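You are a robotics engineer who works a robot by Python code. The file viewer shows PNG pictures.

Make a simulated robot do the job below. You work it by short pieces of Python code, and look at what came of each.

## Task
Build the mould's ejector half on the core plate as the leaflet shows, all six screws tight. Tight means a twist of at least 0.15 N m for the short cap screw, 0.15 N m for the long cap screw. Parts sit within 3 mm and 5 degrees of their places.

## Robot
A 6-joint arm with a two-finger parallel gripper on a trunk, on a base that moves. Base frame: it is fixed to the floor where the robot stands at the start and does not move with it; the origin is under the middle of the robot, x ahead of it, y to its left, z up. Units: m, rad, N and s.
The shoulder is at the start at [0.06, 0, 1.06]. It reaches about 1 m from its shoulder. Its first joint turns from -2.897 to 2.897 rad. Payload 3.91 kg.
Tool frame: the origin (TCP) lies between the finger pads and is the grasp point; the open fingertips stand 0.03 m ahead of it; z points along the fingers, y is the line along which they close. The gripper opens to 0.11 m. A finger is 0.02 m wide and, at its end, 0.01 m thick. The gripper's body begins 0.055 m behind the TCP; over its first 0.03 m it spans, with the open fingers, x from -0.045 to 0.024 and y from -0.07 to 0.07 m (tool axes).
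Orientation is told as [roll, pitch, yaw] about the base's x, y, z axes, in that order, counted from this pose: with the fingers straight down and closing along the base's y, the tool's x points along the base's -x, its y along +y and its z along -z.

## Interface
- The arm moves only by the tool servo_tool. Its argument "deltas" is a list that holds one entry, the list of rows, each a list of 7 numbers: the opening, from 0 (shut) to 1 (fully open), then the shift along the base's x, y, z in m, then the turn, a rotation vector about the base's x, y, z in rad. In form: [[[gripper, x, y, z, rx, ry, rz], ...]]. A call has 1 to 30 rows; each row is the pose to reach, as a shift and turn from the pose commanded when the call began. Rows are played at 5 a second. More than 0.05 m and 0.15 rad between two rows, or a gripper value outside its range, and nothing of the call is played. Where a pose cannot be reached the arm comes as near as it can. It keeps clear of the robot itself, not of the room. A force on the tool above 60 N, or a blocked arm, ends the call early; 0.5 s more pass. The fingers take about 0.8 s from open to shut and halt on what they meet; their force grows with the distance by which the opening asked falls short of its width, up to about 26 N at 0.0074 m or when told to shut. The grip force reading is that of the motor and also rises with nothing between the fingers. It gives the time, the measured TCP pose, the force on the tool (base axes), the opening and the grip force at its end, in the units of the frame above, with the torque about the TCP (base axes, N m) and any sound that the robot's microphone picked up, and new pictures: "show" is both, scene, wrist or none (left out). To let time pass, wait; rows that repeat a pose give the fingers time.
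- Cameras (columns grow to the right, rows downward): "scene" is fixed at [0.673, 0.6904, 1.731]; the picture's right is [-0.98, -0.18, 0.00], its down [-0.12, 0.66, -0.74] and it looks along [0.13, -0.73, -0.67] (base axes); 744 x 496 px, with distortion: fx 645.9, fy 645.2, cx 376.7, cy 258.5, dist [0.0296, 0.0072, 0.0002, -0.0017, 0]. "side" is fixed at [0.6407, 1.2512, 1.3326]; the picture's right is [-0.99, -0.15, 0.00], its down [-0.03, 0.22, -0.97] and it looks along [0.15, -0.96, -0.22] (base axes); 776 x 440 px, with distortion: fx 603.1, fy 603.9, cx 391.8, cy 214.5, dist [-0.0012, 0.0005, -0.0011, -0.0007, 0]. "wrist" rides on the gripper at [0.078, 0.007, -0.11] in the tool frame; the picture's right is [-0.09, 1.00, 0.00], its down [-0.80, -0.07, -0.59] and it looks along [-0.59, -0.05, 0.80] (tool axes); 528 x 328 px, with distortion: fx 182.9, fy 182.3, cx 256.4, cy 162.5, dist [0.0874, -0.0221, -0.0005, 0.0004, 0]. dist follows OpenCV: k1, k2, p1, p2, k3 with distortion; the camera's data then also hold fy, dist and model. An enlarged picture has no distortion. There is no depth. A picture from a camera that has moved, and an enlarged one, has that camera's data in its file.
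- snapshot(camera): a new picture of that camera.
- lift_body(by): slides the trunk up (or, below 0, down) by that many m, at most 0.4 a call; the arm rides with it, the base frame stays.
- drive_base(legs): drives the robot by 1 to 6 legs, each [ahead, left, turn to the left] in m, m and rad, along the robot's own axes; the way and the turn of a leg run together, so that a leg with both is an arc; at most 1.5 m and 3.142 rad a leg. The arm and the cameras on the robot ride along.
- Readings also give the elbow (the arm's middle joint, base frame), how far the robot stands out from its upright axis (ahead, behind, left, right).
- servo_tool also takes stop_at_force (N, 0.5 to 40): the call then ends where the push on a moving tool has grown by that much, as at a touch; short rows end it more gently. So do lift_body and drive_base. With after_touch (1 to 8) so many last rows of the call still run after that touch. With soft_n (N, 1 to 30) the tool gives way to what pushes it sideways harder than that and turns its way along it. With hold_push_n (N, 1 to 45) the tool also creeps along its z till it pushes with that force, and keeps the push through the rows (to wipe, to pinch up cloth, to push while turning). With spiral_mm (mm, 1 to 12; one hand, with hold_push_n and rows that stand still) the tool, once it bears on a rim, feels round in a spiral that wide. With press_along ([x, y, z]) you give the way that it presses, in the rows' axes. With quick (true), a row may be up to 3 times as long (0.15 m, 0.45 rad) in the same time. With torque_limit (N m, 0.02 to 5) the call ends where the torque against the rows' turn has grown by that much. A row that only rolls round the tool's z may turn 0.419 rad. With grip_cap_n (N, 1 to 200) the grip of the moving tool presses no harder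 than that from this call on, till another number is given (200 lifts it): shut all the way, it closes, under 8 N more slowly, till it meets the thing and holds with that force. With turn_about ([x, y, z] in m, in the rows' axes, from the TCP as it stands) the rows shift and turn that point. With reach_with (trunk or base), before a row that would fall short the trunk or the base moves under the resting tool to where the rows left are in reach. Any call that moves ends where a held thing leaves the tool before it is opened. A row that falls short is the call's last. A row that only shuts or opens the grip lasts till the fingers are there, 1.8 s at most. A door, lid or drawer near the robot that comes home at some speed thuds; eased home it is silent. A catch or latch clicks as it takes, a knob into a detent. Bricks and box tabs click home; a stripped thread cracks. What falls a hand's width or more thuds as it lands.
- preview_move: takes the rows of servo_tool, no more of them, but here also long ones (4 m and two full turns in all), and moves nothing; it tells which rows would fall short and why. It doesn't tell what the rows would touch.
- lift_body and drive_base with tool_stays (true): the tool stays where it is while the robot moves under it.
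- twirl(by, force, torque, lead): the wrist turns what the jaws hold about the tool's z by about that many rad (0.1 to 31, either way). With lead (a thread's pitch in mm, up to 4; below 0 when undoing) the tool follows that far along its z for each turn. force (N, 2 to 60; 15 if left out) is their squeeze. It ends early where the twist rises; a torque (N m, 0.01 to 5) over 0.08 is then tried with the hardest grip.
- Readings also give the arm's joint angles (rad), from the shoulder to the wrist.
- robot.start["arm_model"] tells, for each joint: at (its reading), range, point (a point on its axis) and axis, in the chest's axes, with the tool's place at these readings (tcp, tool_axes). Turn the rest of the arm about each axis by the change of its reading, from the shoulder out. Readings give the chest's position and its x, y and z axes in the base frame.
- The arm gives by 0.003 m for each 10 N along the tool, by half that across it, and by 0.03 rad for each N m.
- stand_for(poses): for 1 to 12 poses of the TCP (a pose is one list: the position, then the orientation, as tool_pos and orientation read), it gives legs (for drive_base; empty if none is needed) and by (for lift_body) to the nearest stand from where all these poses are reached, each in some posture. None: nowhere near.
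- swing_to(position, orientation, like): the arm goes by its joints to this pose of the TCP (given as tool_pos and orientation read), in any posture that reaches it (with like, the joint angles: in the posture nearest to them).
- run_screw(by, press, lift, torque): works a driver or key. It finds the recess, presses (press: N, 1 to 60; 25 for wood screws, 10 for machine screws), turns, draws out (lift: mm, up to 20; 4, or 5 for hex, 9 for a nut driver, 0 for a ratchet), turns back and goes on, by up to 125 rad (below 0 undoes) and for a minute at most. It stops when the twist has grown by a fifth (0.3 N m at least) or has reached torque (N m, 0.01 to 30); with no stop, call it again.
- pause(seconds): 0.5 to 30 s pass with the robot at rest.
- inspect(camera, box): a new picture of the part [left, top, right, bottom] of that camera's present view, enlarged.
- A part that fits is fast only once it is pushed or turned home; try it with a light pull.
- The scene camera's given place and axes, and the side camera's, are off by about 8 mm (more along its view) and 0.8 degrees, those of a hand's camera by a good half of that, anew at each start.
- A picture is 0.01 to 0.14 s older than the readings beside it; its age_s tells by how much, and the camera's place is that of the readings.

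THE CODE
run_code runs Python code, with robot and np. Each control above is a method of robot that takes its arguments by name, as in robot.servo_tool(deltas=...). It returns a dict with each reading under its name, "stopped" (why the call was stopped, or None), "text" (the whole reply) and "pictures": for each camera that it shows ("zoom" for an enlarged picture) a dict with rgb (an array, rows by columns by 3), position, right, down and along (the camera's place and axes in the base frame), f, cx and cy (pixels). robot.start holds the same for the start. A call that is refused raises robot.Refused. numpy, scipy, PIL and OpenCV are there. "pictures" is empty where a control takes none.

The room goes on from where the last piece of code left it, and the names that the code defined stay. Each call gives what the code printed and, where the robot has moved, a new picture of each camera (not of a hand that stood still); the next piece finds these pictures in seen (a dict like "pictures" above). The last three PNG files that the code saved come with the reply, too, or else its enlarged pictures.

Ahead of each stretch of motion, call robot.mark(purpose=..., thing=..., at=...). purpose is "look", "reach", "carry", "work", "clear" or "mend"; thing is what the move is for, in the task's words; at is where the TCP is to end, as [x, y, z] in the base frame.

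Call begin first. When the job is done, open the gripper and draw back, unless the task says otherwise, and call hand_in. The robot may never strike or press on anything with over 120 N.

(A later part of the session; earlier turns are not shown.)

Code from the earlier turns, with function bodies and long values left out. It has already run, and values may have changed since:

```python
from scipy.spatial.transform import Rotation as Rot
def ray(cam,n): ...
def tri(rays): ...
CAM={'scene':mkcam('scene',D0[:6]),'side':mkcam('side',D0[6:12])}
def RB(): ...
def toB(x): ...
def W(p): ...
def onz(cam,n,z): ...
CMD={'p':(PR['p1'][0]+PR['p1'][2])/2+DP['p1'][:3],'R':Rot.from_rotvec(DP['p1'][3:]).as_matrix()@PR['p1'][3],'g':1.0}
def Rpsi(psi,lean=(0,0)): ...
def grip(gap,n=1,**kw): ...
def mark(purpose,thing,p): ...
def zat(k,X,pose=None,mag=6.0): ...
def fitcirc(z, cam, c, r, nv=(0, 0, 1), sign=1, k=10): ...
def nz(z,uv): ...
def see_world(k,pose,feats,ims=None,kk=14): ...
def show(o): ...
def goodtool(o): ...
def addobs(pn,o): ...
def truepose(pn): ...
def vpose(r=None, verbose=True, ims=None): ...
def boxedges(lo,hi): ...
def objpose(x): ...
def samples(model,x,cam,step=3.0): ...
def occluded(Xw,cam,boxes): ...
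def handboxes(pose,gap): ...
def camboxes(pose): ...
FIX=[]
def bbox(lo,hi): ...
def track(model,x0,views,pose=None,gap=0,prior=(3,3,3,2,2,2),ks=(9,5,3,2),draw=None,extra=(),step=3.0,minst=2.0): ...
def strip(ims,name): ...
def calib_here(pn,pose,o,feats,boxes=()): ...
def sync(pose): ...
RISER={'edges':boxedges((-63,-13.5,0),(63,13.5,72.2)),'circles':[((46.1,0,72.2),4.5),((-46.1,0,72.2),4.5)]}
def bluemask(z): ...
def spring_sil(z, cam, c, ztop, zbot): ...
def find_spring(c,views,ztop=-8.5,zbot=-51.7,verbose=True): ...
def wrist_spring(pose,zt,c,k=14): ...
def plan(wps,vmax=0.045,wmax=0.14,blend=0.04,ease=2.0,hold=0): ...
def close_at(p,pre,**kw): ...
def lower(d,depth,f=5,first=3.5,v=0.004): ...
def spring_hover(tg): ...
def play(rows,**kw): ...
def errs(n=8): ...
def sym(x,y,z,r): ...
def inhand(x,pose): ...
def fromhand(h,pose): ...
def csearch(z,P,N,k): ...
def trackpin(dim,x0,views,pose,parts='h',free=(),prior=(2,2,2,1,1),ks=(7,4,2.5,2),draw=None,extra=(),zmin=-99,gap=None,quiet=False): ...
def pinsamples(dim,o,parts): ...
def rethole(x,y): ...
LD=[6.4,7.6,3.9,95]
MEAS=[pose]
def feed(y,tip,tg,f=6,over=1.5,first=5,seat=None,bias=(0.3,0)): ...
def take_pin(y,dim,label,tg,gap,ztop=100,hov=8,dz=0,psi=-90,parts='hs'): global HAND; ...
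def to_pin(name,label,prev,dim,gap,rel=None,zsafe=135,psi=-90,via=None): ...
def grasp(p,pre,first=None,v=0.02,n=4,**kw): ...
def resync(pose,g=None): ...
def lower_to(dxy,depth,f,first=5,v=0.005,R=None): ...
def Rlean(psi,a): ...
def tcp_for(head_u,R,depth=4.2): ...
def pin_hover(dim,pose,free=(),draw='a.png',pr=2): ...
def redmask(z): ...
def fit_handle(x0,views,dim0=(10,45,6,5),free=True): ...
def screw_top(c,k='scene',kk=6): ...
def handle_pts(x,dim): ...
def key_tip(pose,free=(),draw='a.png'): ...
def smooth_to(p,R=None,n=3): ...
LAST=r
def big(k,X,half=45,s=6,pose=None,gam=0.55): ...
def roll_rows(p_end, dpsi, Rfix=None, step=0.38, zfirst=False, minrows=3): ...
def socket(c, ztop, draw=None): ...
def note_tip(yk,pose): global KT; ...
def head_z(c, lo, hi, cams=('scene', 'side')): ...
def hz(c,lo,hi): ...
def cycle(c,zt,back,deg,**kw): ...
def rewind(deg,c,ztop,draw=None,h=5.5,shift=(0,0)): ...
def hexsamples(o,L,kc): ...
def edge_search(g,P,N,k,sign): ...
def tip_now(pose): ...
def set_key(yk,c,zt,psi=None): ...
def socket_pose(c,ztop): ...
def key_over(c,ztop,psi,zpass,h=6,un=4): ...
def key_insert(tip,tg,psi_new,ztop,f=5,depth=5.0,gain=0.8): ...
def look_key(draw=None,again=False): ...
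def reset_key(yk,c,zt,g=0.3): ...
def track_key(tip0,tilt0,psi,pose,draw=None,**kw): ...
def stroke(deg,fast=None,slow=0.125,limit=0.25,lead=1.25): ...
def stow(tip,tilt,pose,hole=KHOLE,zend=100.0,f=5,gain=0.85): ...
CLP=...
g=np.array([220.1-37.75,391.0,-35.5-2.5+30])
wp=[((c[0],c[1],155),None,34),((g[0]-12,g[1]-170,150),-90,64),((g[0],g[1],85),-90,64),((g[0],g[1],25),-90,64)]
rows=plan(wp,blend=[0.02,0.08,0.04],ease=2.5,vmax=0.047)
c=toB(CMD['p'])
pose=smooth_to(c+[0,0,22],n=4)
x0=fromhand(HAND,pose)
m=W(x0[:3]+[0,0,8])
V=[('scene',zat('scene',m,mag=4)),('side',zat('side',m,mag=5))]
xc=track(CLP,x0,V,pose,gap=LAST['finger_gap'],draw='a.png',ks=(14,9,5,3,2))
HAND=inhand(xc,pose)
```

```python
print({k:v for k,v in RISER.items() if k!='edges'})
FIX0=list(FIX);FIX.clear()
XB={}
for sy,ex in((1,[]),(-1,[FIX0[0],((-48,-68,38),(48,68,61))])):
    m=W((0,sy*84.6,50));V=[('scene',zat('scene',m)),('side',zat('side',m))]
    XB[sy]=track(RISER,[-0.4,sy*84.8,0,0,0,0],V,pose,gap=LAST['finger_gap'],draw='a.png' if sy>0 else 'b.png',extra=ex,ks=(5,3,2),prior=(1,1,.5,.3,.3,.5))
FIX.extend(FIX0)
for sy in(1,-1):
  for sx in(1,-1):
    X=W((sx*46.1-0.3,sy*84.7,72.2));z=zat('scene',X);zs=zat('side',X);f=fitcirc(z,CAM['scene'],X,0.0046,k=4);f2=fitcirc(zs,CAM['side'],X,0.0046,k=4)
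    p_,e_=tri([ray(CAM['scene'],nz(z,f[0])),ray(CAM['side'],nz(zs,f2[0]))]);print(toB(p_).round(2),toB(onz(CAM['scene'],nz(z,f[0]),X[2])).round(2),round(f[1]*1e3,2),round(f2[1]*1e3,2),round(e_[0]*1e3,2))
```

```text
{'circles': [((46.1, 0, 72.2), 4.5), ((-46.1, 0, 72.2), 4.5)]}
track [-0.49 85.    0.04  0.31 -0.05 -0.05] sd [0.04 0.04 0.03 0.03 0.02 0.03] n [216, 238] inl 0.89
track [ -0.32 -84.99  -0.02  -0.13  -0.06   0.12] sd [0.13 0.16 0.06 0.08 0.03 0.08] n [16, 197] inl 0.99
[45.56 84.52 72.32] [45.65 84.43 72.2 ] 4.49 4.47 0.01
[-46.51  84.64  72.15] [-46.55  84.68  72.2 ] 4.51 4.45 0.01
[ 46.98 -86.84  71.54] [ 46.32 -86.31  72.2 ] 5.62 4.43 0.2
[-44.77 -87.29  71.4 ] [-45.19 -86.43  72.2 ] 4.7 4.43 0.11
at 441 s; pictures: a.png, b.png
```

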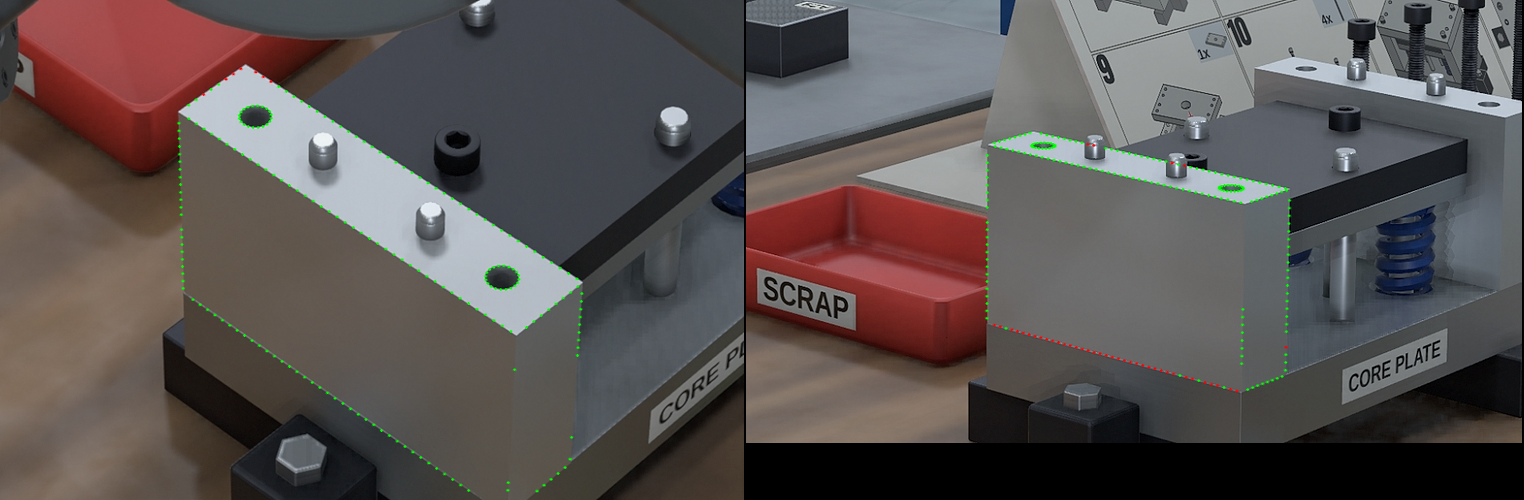

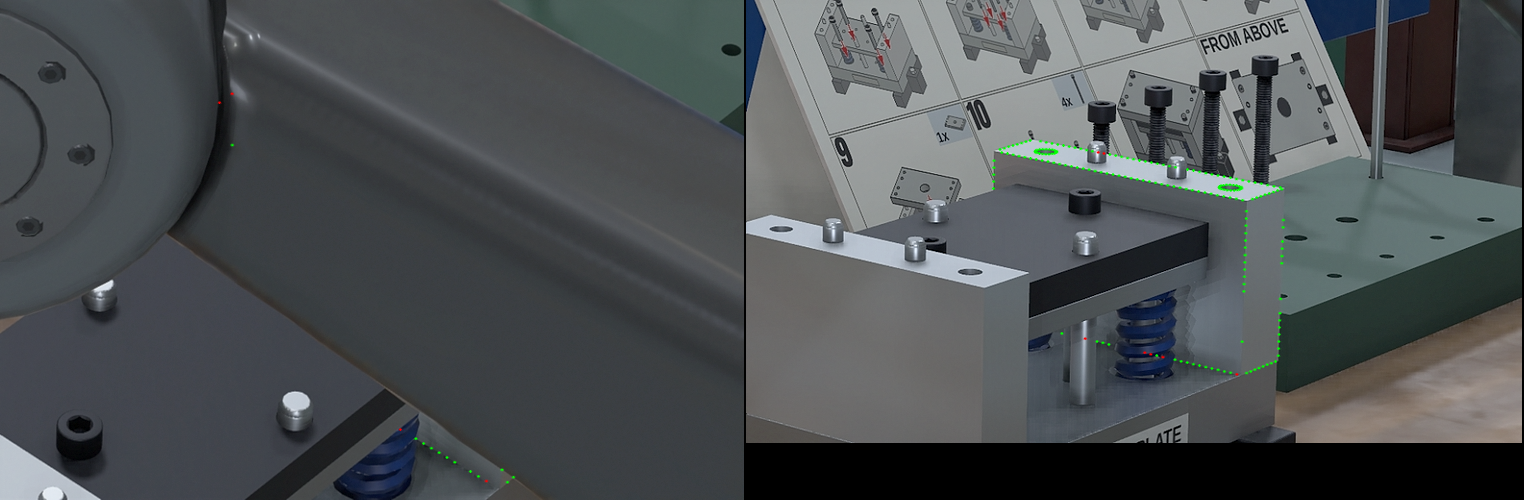

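```python
TG=np.array([-0.42,-0.22,72.2])
dR=Rot.from_rotvec(RB()@np.radians(-xc[3:6]+[0,0,0.04])).as_matrix();Rn=dR@CMD['R']
rel=(dR@(pose[0]-W(xc[:3])))@RB()*1e3;print(rel)
c=toB(CMD['p']);t=TG[:2]+rel[:2]+[0.3,0.3]
wp=[((c[0]-15,c[1]-25,108+rel[2]),Rn,None),((t[0],t[1],108+rel[2]),Rn,None),((t[0],t[1],89+rel[2]),Rn,None)]
rows=plan(wp,vmax=0.036,blend=[0.07,0.018],ease=4);print(len(rows));print(np.round([toB(CMD['p']+np.array(r[1:4]))-rel for r in rows],0).tolist())
play(rows);pose,o=vpose();resync(pose)
x0=fromhand(HAND,pose);print('pred',x0.round(2));m=W(x0[:3]+[0,0,0]);V=[('scene',zat('scene',m,mag=4.5)),('side',zat('side',m,mag=6))]
xc=track(CLP,x0,V,pose,gap=LAST['finger_gap'],draw='a.png',ks=(9,5,3,2));HAND=inhand(xc,pose);print(HAND[0]*1e3)
```

```text
[-39.3684   0.8068  30.2731]
21
[[221.0, 390.0, -9.0], [219.0, 388.0, 3.0], [217.0, 383.0, 24.0], [213.0, 376.0, 54.0], [204.0, 361.0, 84.0], [189.0, 336.0, 103.0], [172.0, 305.0, 108.0], [155.0, 275.0, 108.0], [138.0, 244.0, 108.0], [120.0, 213.0, 108.0], [103.0, 183.0, 108.0], [86.0, 152.0, 108.0], [68.0, 121.0, 108.0], [51.0, 91.0, 108.0], [34.0, 60.0, 108.0], [16.0, 29.0, 108.0], [5.0, 9.0, 107.0], [1.0, 3.0, 102.0], [0.0, 1.0, 96.0], [-0.0, 0.0, 92.0], [-0.0, 0.0, 89.0]]
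t 445.2 tcp [-40.6   0.9 119.4] cmd [-39.5   0.9 119.3] psi -90.0 lean [-0.46 -0.74] F [ 0.  -0.2 -9.9] M [-0.    0.41  0.02] gap 46.7 fg 25.6 stop None
    ["joints allow a turn about the tool's z of: [1.047, -4.887]"]
vision: n 9 cost 1.1 tcp [-39.35   0.29 119.59] tip [-38.98   0.09  89.59] psi -89.82 lean [-0.39 -0.72] -read [0.5  0.22 0.27] cmd [-39.49   0.89 119.27]
pred [ 0.26 -0.31 89.63  0.05 -0.46  0.3 ]
track [ 0.62 -0.62 89.58  0.02 -0.48  0.22] sd [0.03 0.03 0.02 0.01 0.01 0.02] n [315, 406] inl 0.98
[-0.8271 39.5918 30.5174]
at 445 s; pictures: scene, wrist, side, a.png
```

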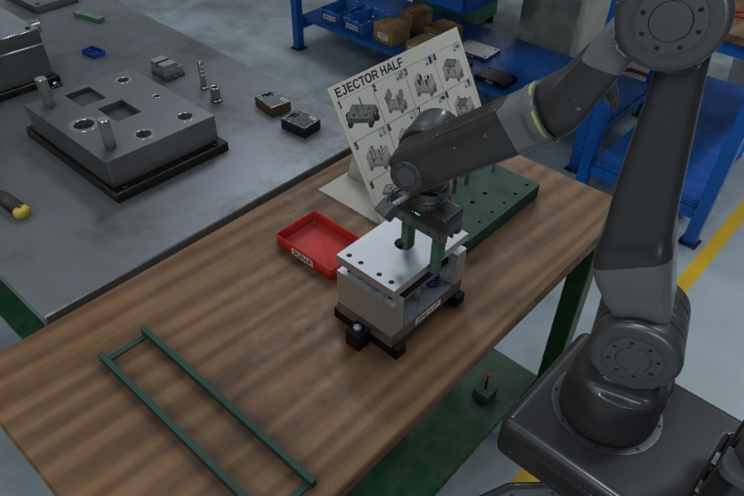

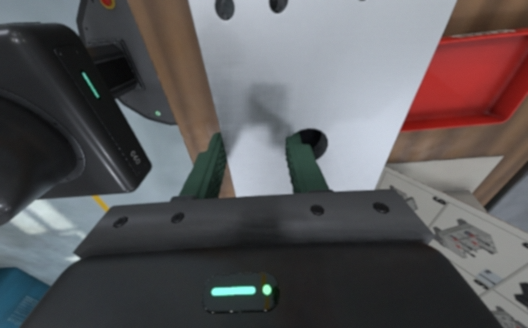

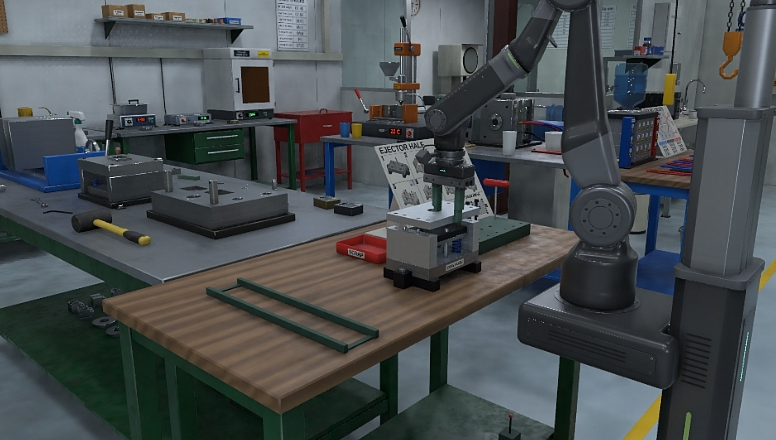

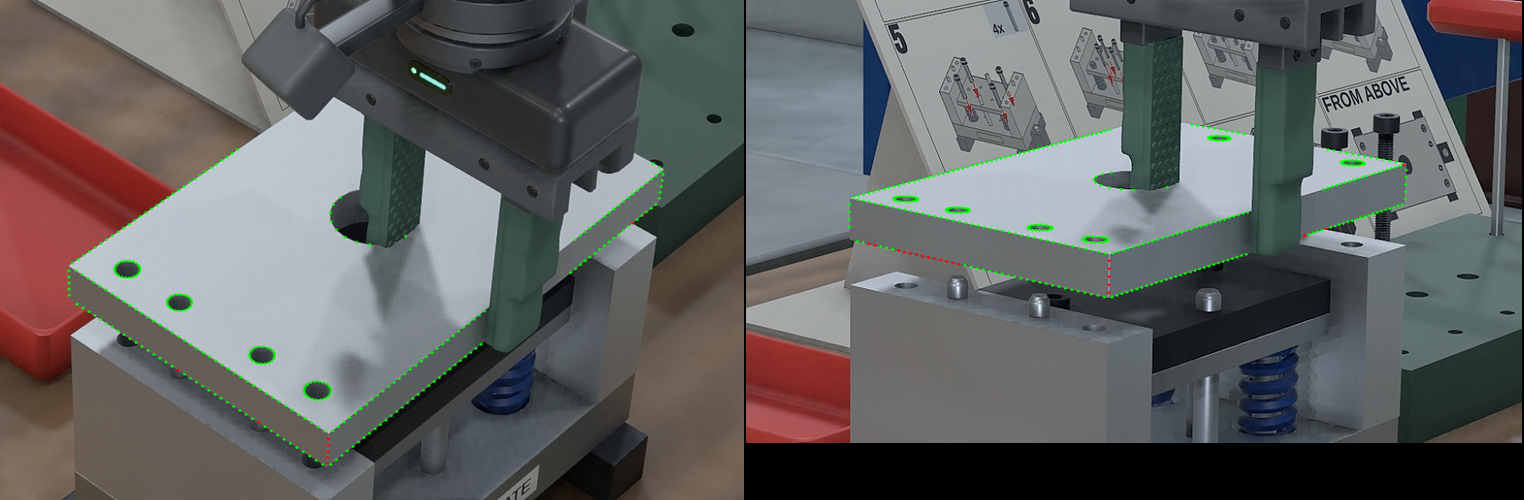

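```python
Rn=Rot.from_rotvec(RB()@np.radians([-0.02,0.45,-0.18])).as_matrix()@CMD['R']
pose=lower_to(np.array([-0.65,0.45]),20.0,13,first=5,v=0.004,R=Rn)
x0=fromhand(HAND,pose);print('pred',x0.round(2));m=W(x0[:3]+[0,0,0]);V=[('scene',zat('scene',m,mag=4.5)),('side',zat('side',m,mag=6))]
xc=track(CLP,x0,V,pose,gap=LAST['finger_gap'],draw='a.png',ks=(7,5,3,2))
```

```text
t 446.9 tcp [-40.9   0.6 102.1] cmd [-40.    0.7  99.6] psi -90.1 lean [-0.23 -0.34] F [ 1.   0.7 -4.9] M [0.07 0.42 0.06] gap 46.7 fg 25.6 stop None
    ["joints allow a turn about the tool's z of: [1.047, -4.887]"]
vision: n 9 cost 1.0 tcp [-40.49   0.31 102.77] tip [-40.32   0.15  72.78] psi -90.03 lean [-0.3  -0.34] -read [-0.3  -0.21 -0.11] cmd [-40.     0.74  99.59]
pred [-0.72 -0.7  72.5   0.11 -0.1   0.01]
track [-0.69 -0.62 72.46 -0.03 -0.11  0.  ] sd [0.03 0.03 0.02 0.01 0.01 0.02] n [285, 402] inl 0.99
at 447 s; pictures: scene, wrist, side, a.png
```

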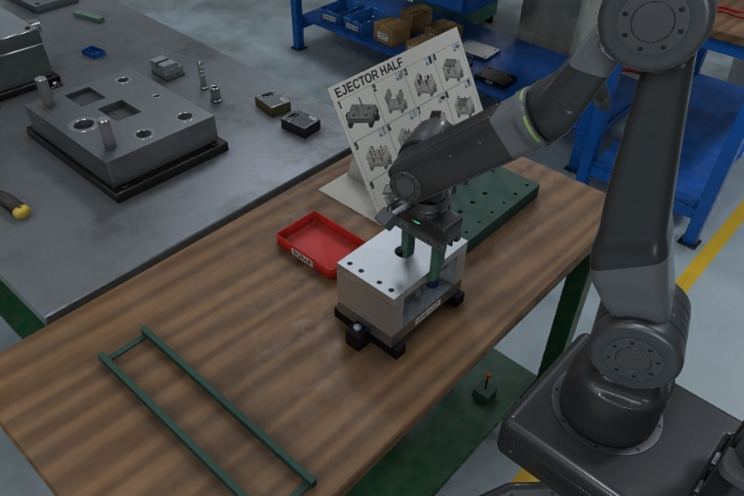

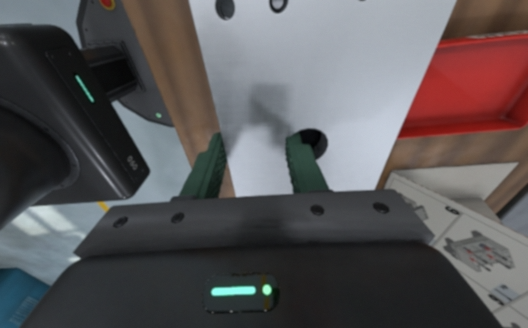

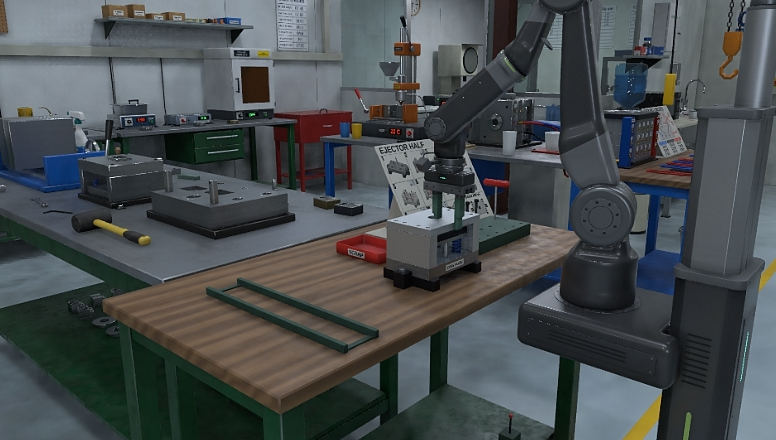

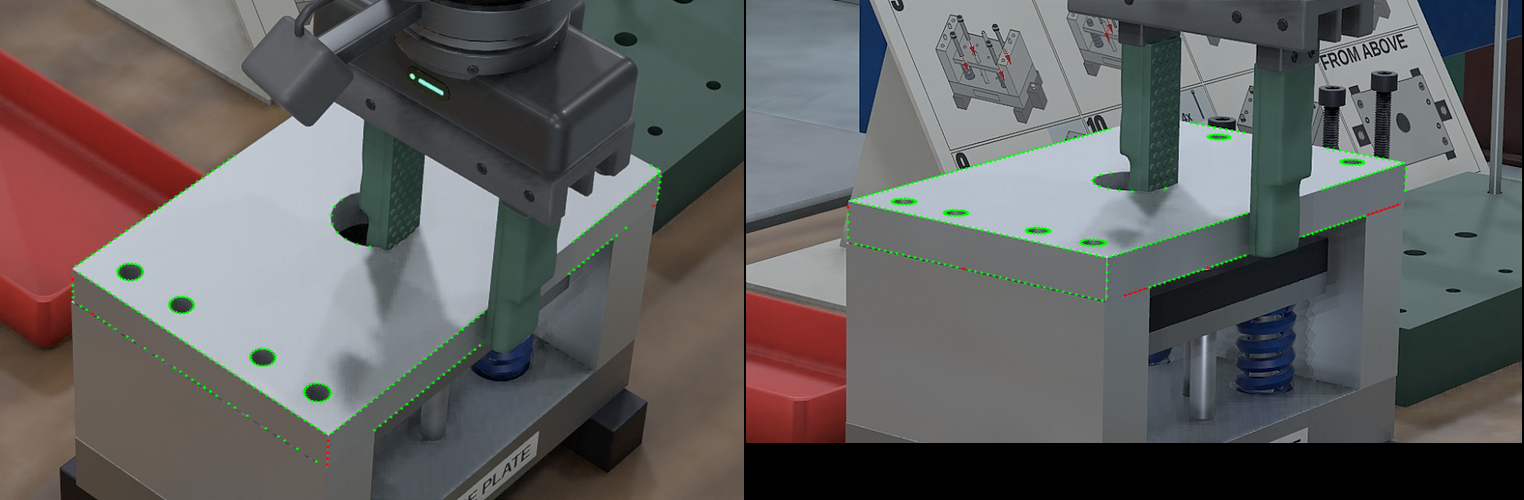

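```python
d=RB()@np.array([0.9,0.85,0])/1000
rows=[[0,d[0]*.4,d[1]*.4,0,0,0,0],[0,d[0]*.85,d[1]*.85,0,0,0,0],[0,d[0],d[1],-0.0003,0,0,0],[0,d[0],d[1],-0.001,0,0,0]]
play([[float(v) for v in x] for x in rows],stop_at_force=12);pose,o=vpose();resync(pose,1.0)
V=[('scene',zat('scene',m,mag=4.5)),('side',zat('side',m,mag=6))]
xc=track(CLP,xc,V,pose,gap=LAST['finger_gap'],draw='a.png',ks=(5,3,2))
```

```text
t 447.9 tcp [-40.9   0.9 102.1] cmd [-39.6   1.2 101.8] psi -90.1 lean [-0.23 -0.34] F [-2.3  1.3  2.5] M [0.17 0.63 0.05] gap 46.7 fg 26.3 stop None
    ["joints allow a turn about the tool's z of: [1.047, -4.887]"]
vision: n 9 cost 0.9 tcp [-40.47   0.5  102.79] tip [-40.3    0.35  72.79] psi -90.04 lean [-0.3  -0.34] -read [-0.25 -0.25 -0.09] cmd [-39.59   1.16 101.77]
track [-0.7  -0.47 72.44 -0.03 -0.09 -0.03] sd [0.03 0.03 0.02 0.01 0.01 0.02] n [291, 406] inl 1.0
at 448 s; pictures: scene, wrist, side, a.png
```

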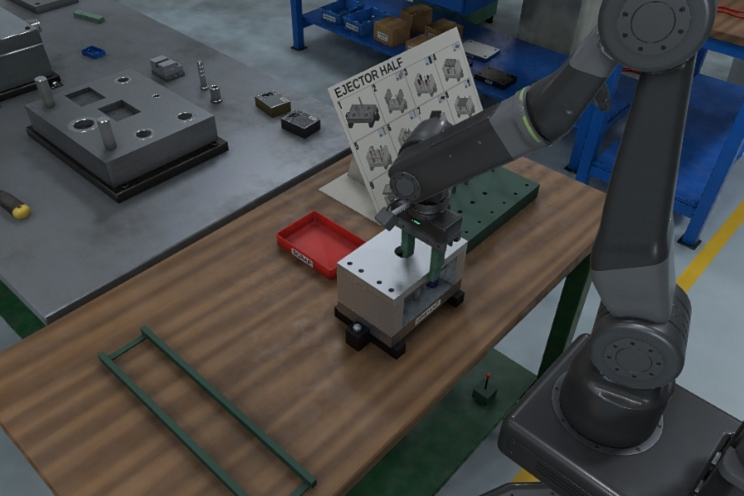

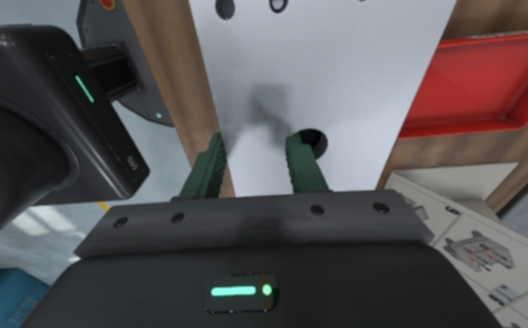

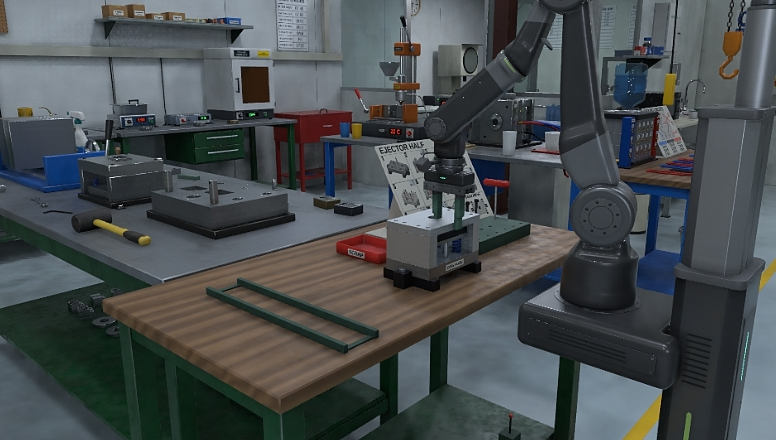

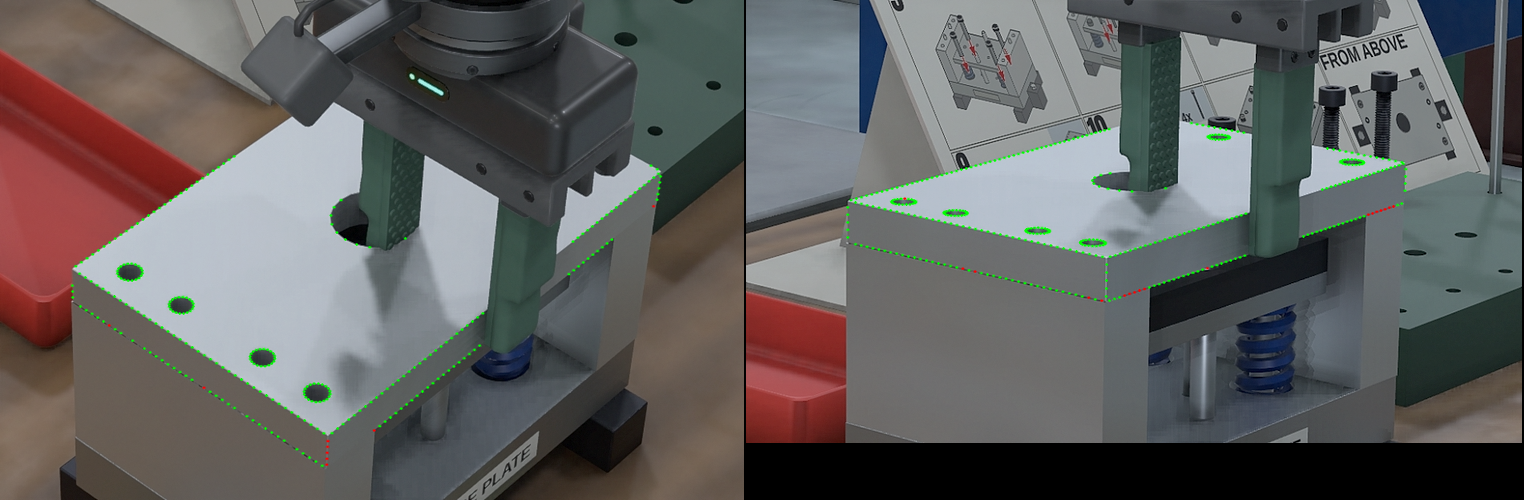

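```python
pose,y=to_pin('L1','long cap screw','clamp plate',LD,26,rel=59,zsafe=152)
FIX.append(((-63.7,-98.5,72.4),(62.3,97.5,88.6)))
FIX0=list(FIX);FIX.clear()
m=W((0,0,80));V=[('scene',zat('scene',m,mag=4.5)),('side',zat('side',m,mag=6))]
xc=track(CLP,xc,V,pose,gap=LAST['finger_gap'],draw='a.png',ks=(5,3,2));FIX.extend(FIX0)
strip([big('scene',W(y[:3]),half=70,s=4),big('side',W(y[:3]),half=70,s=4)],'b.png')
```

```text
t 450.2 tcp [-39.3   1.9 101.8] cmd [-40.5   0.5 102.8] psi -90.1 lean [-0.23 -0.23] F [ 0.6 -0.1  0.6] M [ 0.    0.01 -0.02] gap 58.7 fg 0.0 stop None
    ['mean force: [-0.1, -0.23, -1.4]', "joints allow a turn about the tool's z of: [1.047, -4.887]"]
t 453.9 tcp [ 121.5 -224.3   88. ] cmd [ 120.4 -226.    94.2] psi -90.1 lean [0.06 0.11] F [ 0.   0.5 -0.3] M [-0.01  0.01 -0.03] gap 25.9 fg 0.0 stop None
    ["joints allow a turn about the tool's z of: [1.571, -4.363]"]
vision: n 9 cost 0.8 tcp [ 121.99 -224.63   88.84] tip [ 121.9  -224.67   58.84] psi -89.97 lean [-0.07  0.17] -read [ 0.29 -0.06  0.29] cmd [ 120.39 -226.04   94.2 ]
pin [ 119.96 -227.84   49.36    0.01   -0.03] sd [0.02 0.05 0.08 0.08 0.04] dim [ 6.4  7.6  3.9 95. ] tip [ 120.01 -227.82  -45.64] n [93, 22, 109] inl 0.91
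track [-0.59 -0.5  72.43 -0.02 -0.09 -0.07] sd [0.02 0.03 0.02 0.01 0.01 0.01] n [486, 513] inl 0.97
at 454 s; pictures: scene, wrist, side, a.png, b.png
```

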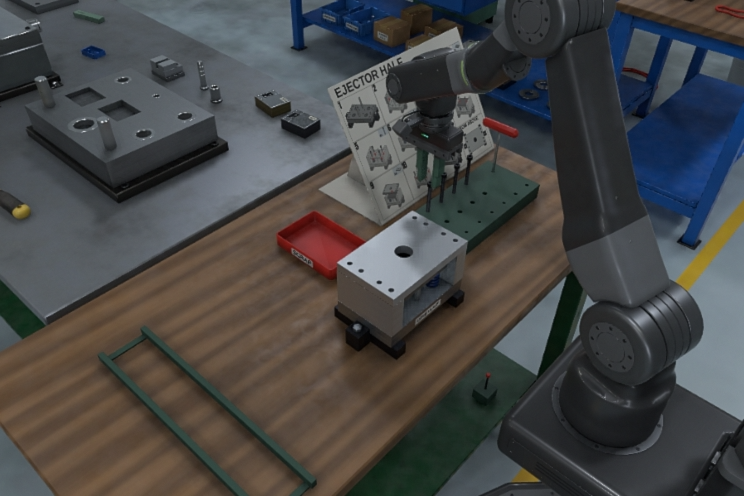

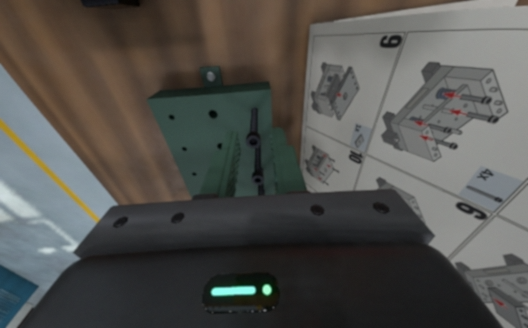

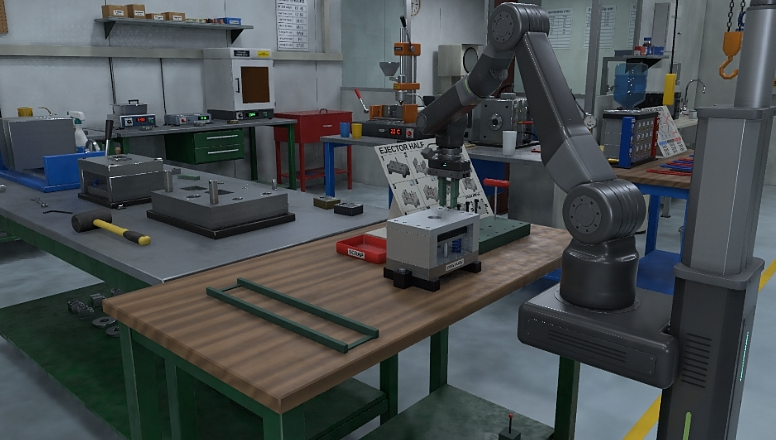

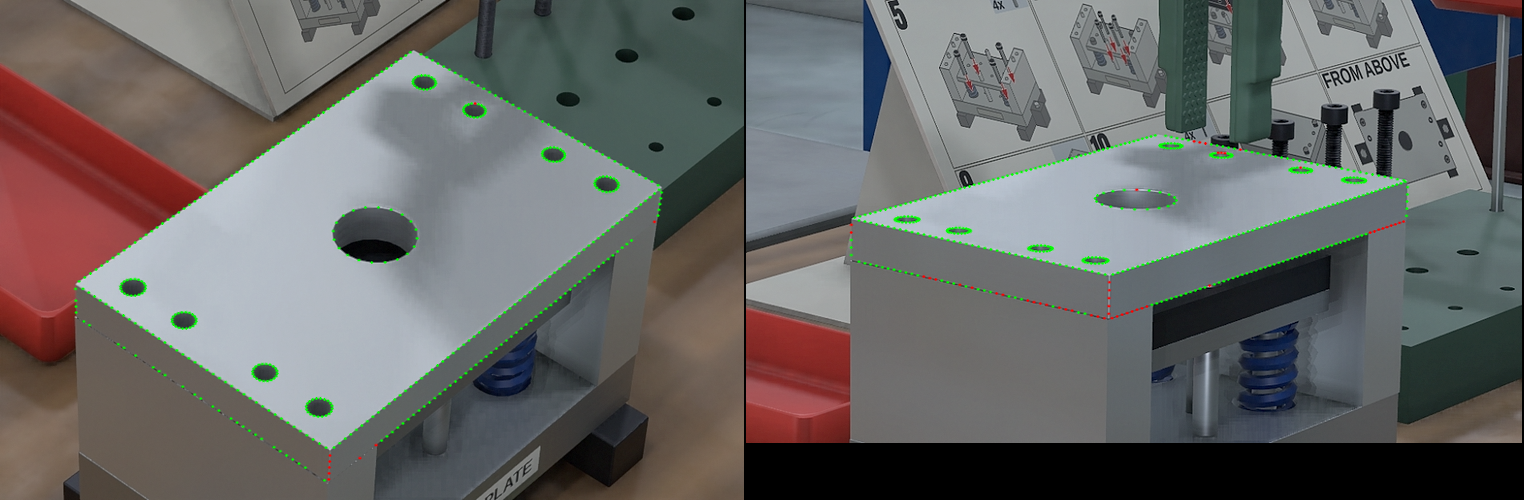

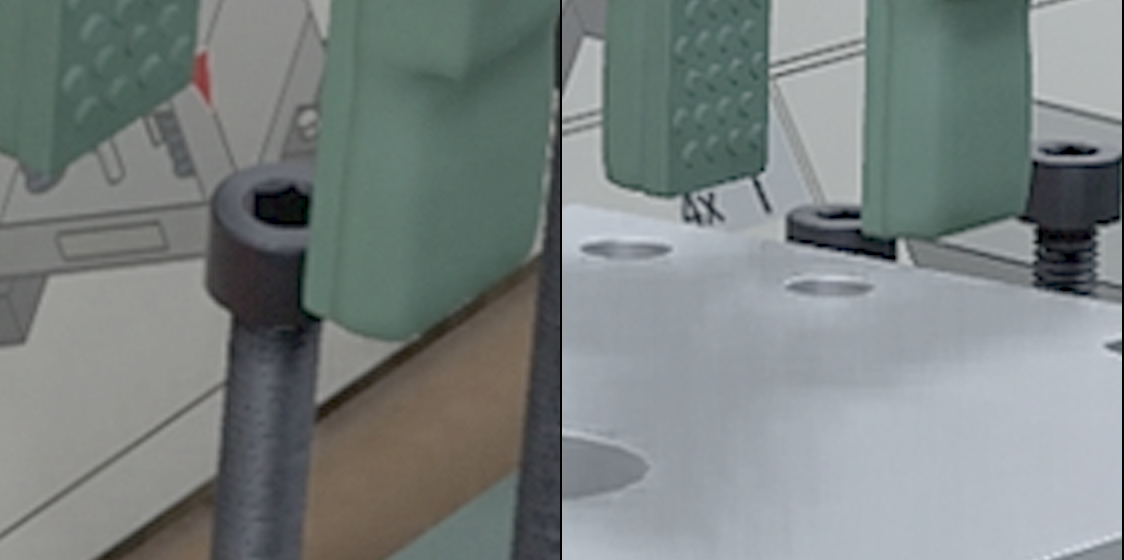

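```python
ZT=88.9
HL={'FL':np.array([45.7,84.25,ZT]),'NL':np.array([-46.5,84.35,ZT]),'FR':np.array([45.55,-85.0,ZT]),'NR':np.array([-46.6,-84.9,ZT])}
tg=HL['FL'];pose=take_pin(y,LD,'long cap screw',tg,20,ztop=110,hov=9,dz=2.0)
y,tip=pin_hover(LD,pose,free=(3,))
```

```text
t 455.7 tcp [ 120.7 -227.1   78.8] cmd [ 120.  -227.8   80.7] psi -90.1 lean [-0.06  0.  ] F [-0.1  0.1 -0.2] M [-0.03 -0.04  0.  ] gap 12.4 fg 26.0 stop None
    ["joints allow a turn about the tool's z of: [1.571, -4.363]"]
vision: n 9 cost 0.9 tcp [ 120.78 -227.25   80.27] tip [ 120.69 -227.38   50.27] psi -90.07 lean [-0.25  0.17] -read [0.25 0.29 0.15] cmd [ 119.96 -227.84   80.66]
pin [ 120.63 -227.56   50.09    0.11    0.6 ] sd [0.02 0.06 0.11 0.09 0.04] dim [ 6.4  7.6  3.9 95. ] tip [ 119.63 -227.38  -44.91] n [85, 102] inl 0.95
in hand [-0.1743 -0.063  30.1865]
t 460.2 tcp [ 45.2  81.6 222.6] cmd [ 45.7  83.  223.1] psi -90.1 lean [-0.06  0.11] F [-0.6 -0.2  0.3] M [0.01 0.01 0.02] gap 12.4 fg 26.0 stop None
    ["joints allow a turn about the tool's z of: [0.873, -4.887]"]
vision: n 10 cost 1.1 tcp [ 45.87  80.9  223.84] tip [ 45.8   80.79 193.84] psi -90.01 lean [-0.21  0.13] -read [ 0.46 -0.37  0.35] cmd [ 45.7   83.05 223.14]
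pred [ 45.74  80.62 193.66   0.14   0.56   0.  ]
pin [ 45.72  80.56 193.54  -0.07   0.56] sd [0.02 0.04 0.08 0.04 0.03] dim [ 6.4   7.6   3.9  95.22] tip [44.79 80.45 98.33] n [131, 140, 154] inl 0.69
at 460 s; pictures: scene, wrist, side, a.png
```

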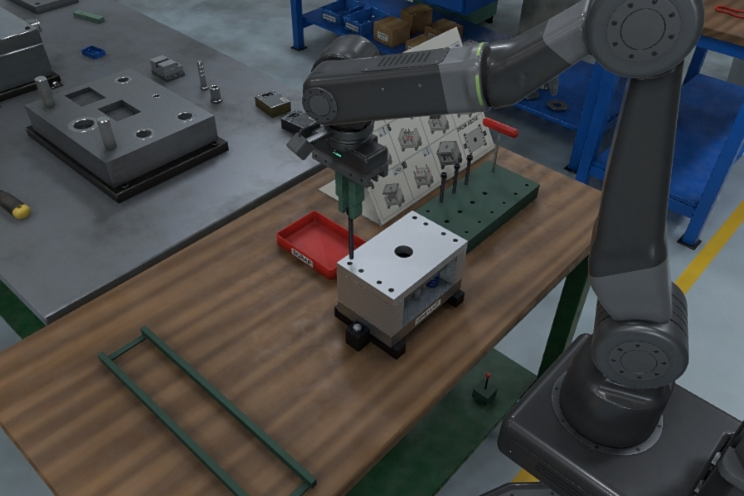

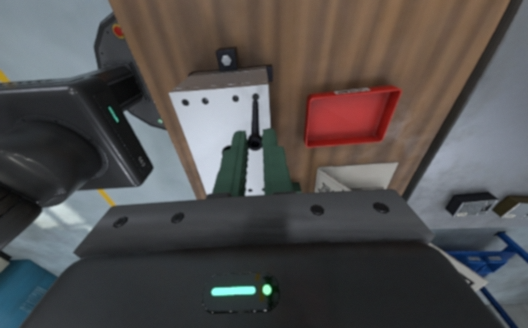

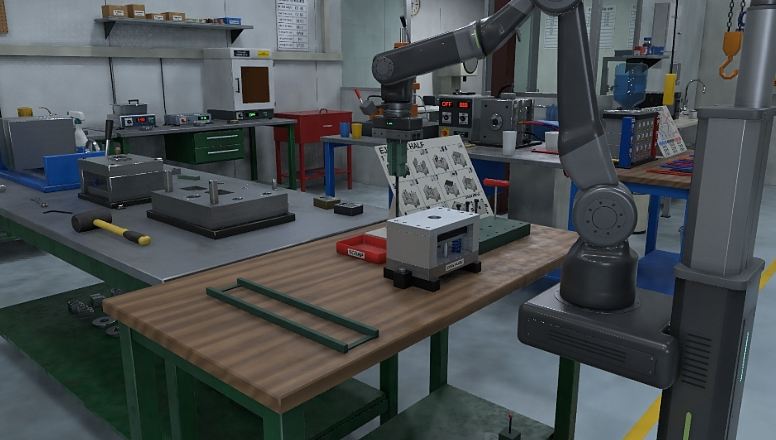

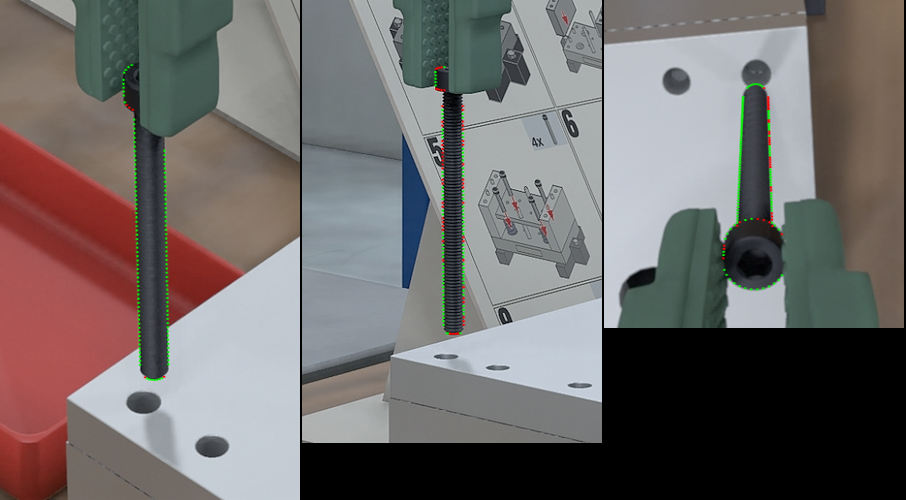

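```python
LD[3]=95.0
def feed2(y,tip,tg,f=5,zend=None,bias=(0.2,0),gain=0.93):
    pose=MEAS[0];dR=Rot.from_rotvec(RB()@np.radians([-y[3],-y[4],0]))
    if np.hypot(y[3],y[4])<0.25:dR=Rot.identity()
    w=dR.as_rotvec();rel=pose[0]-W(tip);zend=tg[2]+3 if zend is None else zend
    d=(dR.apply(rel)-rel)+RB()@np.r_[(tg[:2]-tip[:2])*gain+bias,0]/1000+np.r_[(pose[0]-CMD['p'])[:2]*0,0]
    h=(tip[2]-tg[2]-2.0)/1000;rows=[];n=4 if np.linalg.norm(d[:2])>0.002 else 3
    for t in np.linspace(0,1,n+1)[1:]:s=min(1,t*n/(n-0.6));u=s*s*(3-2*s);rows.append([0,d[0]*u,d[1]*u,-h*t]+list(w*u))
    D=(y[2]-zend)/1000
    for zz in np.r_[h+0.003,np.linspace(h+0.007,D,int(np.ceil((D-h-0.007)/0.005))+1)]:rows.append([0,d[0],d[1],-zz]+list(w))
    Rn=dR.as_matrix()@CMD['R'];r=play([[float(v) for v in x] for x in rows],stop_at_force=f);CMD['R']=Rn
    pose,o=vpose();resync(pose,1.0);x=fromhand(HAND,pose);print('head underside',x[:3].round(2),'above plate',round(x[2]-tg[2],2));return pose,x[2]-tg[2]
pose,rem=feed2(y,tip,tg)
strip([big('scene',W(tg+[0,0,6]),half=70,s=4),big('side',W(tg+[0,0,6]),half=70,s=4)],'b.png')
```

```text
t 465.7 tcp [ 45.6  86.8 124.5] cmd [ 45.6  86.8 124.5] psi -89.9 lean [ 0.12 -0.92] F [ 3.1 -0.1  0. ] M [0.02 0.02 0.  ] gap 12.0 fg 25.7 stop stopped in row 24: the force on the tool changed by as much as was asked; the commanded pose now lies on the row's line, as far along as the tool got
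    ["joints allow a turn about the tool's z of: [0.873, -4.887]", "stopped in row 24: the force on the tool changed by as much as was asked; the commanded pose now lies on the row's line, as far along as the tool got"]
vision: n 9 cost 1.4 tcp [ 45.36  85.62 125.39] tip [45.89 85.6  95.39] psi -90.02 lean [-0.04 -1.01] -read [ 0.2  -0.19  0.82] cmd [ 45.63  86.81 124.54]
head underside [45.83 85.42 95.2 ] above plate 6.3
at 466 s; pictures: scene, wrist, side, b.png
```

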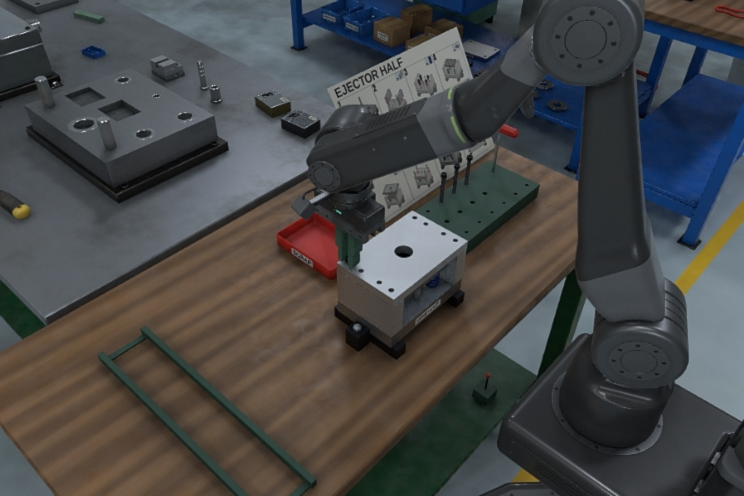

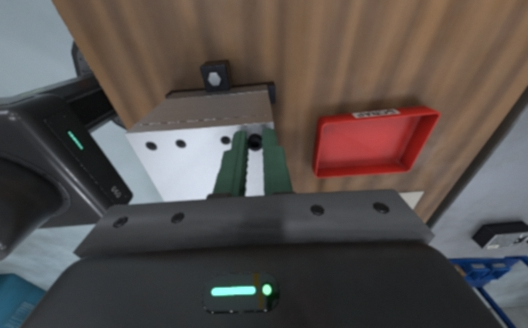

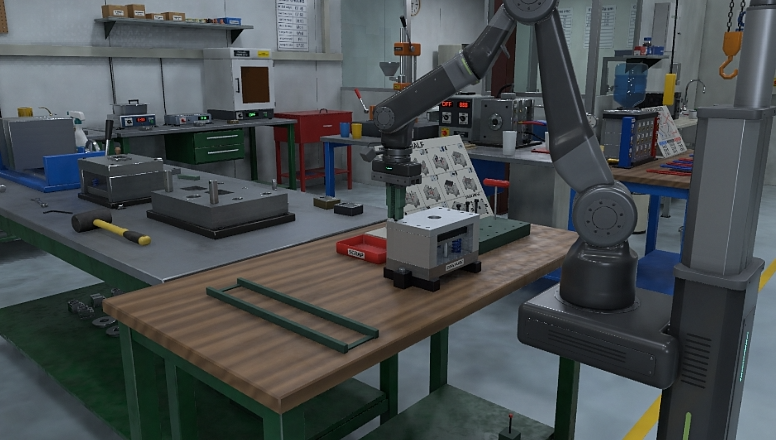

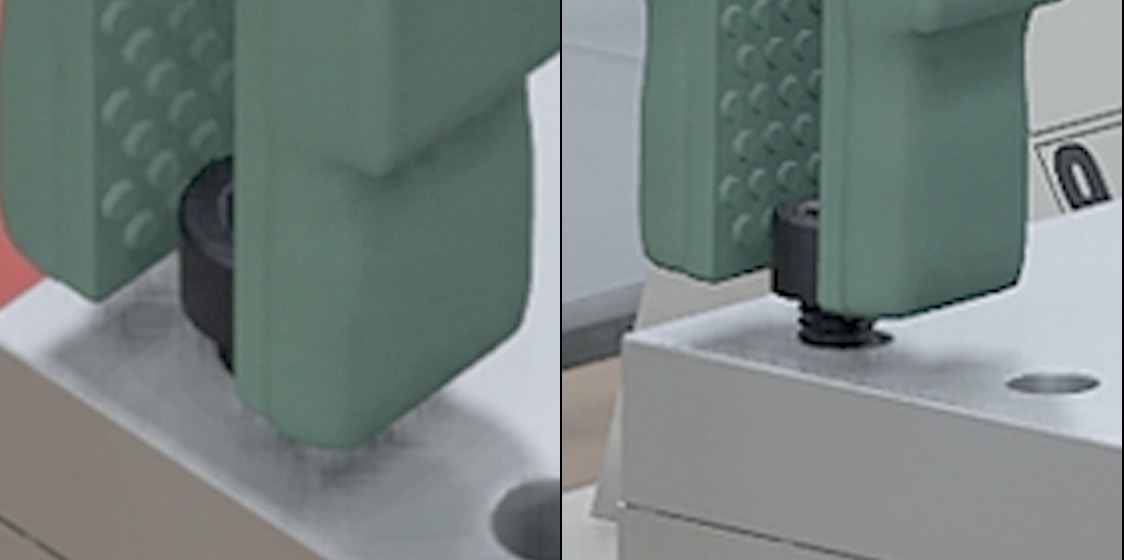

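```python
def square_up(c,ztip,gap=21,psi=-90,n=3):
    Rn=Rpsi(psi);d=W((c[0],c[1],ztip+30))-CMD['p'];w=Rot.from_matrix(Rn@CMD['R'].T).as_rotvec();rows=[[gap/110,0,0,0,0,0,0]]
    for t in np.linspace(0,1,n+1)[1:]:u=t*t*(3-2*t);rows.append([gap/110]+list(d*u)+list(w*u))
    play([[float(v) for v in x] for x in rows]);pose,o=vpose();resync(pose);return pose
def head_at(c,z0,pose,draw=None):
    m=W((c[0],c[1],z0+3));V=[('scene',zat('scene',m)),('side',zat('side',m)),('wrist',zat('wrist',m,pose,mag=4))]
    y,_=trackpin(LD,[c[0],c[1],z0,0,0],V,pose,'h',prior=(1,1,1.5,.2,.2),draw=draw,ks=(6,4,2.5,2));print('head proud by',round(y[2]-ZT,2));return y
mark('work','long cap screw',(45.9,84.5,ZT+31.3))
pose=square_up((45.9,84.5),95.2+1.3)
yh=head_at((45.9,84.6),95.2,pose,'a.png')
strip([big('scene',W(tg+[0,0,6]),half=70,s=4),big('side',W(tg+[0,0,6]),half=70,s=4)],'b.png')
```

```text
t 467.2 tcp [ 43.9  84.5 126.8] cmd [ 45.9  84.5 126.5] psi -89.9 lean [-0.29  0.23] F [0.2 0.1 0.4] M [-0.01 -0.01 -0.01] gap 21.0 fg 0.1 stop None
    ["joints allow a turn about the tool's z of: [0.873, -4.887]"]
vision: n 10 cost 1.8 tcp [ 44.52  84.36 126.78] tip [44.44 84.18 96.78] psi -89.94 lean [-0.33  0.17] -read [ 0.49 -0.36 -0.74] cmd [ 45.9  84.5 126.5]
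pin [45.77 84.89 94.37 -0.05 -0.  ] sd [0.03 0.05 0.08 0.2  0.19] dim [ 6.4  7.6  3.9 95. ] tip [45.77 84.8  -0.63] n [18, 23, 38] inl 0.76
head proud by 5.47
at 467 s; pictures: scene, wrist, side, a.png, b.png
```

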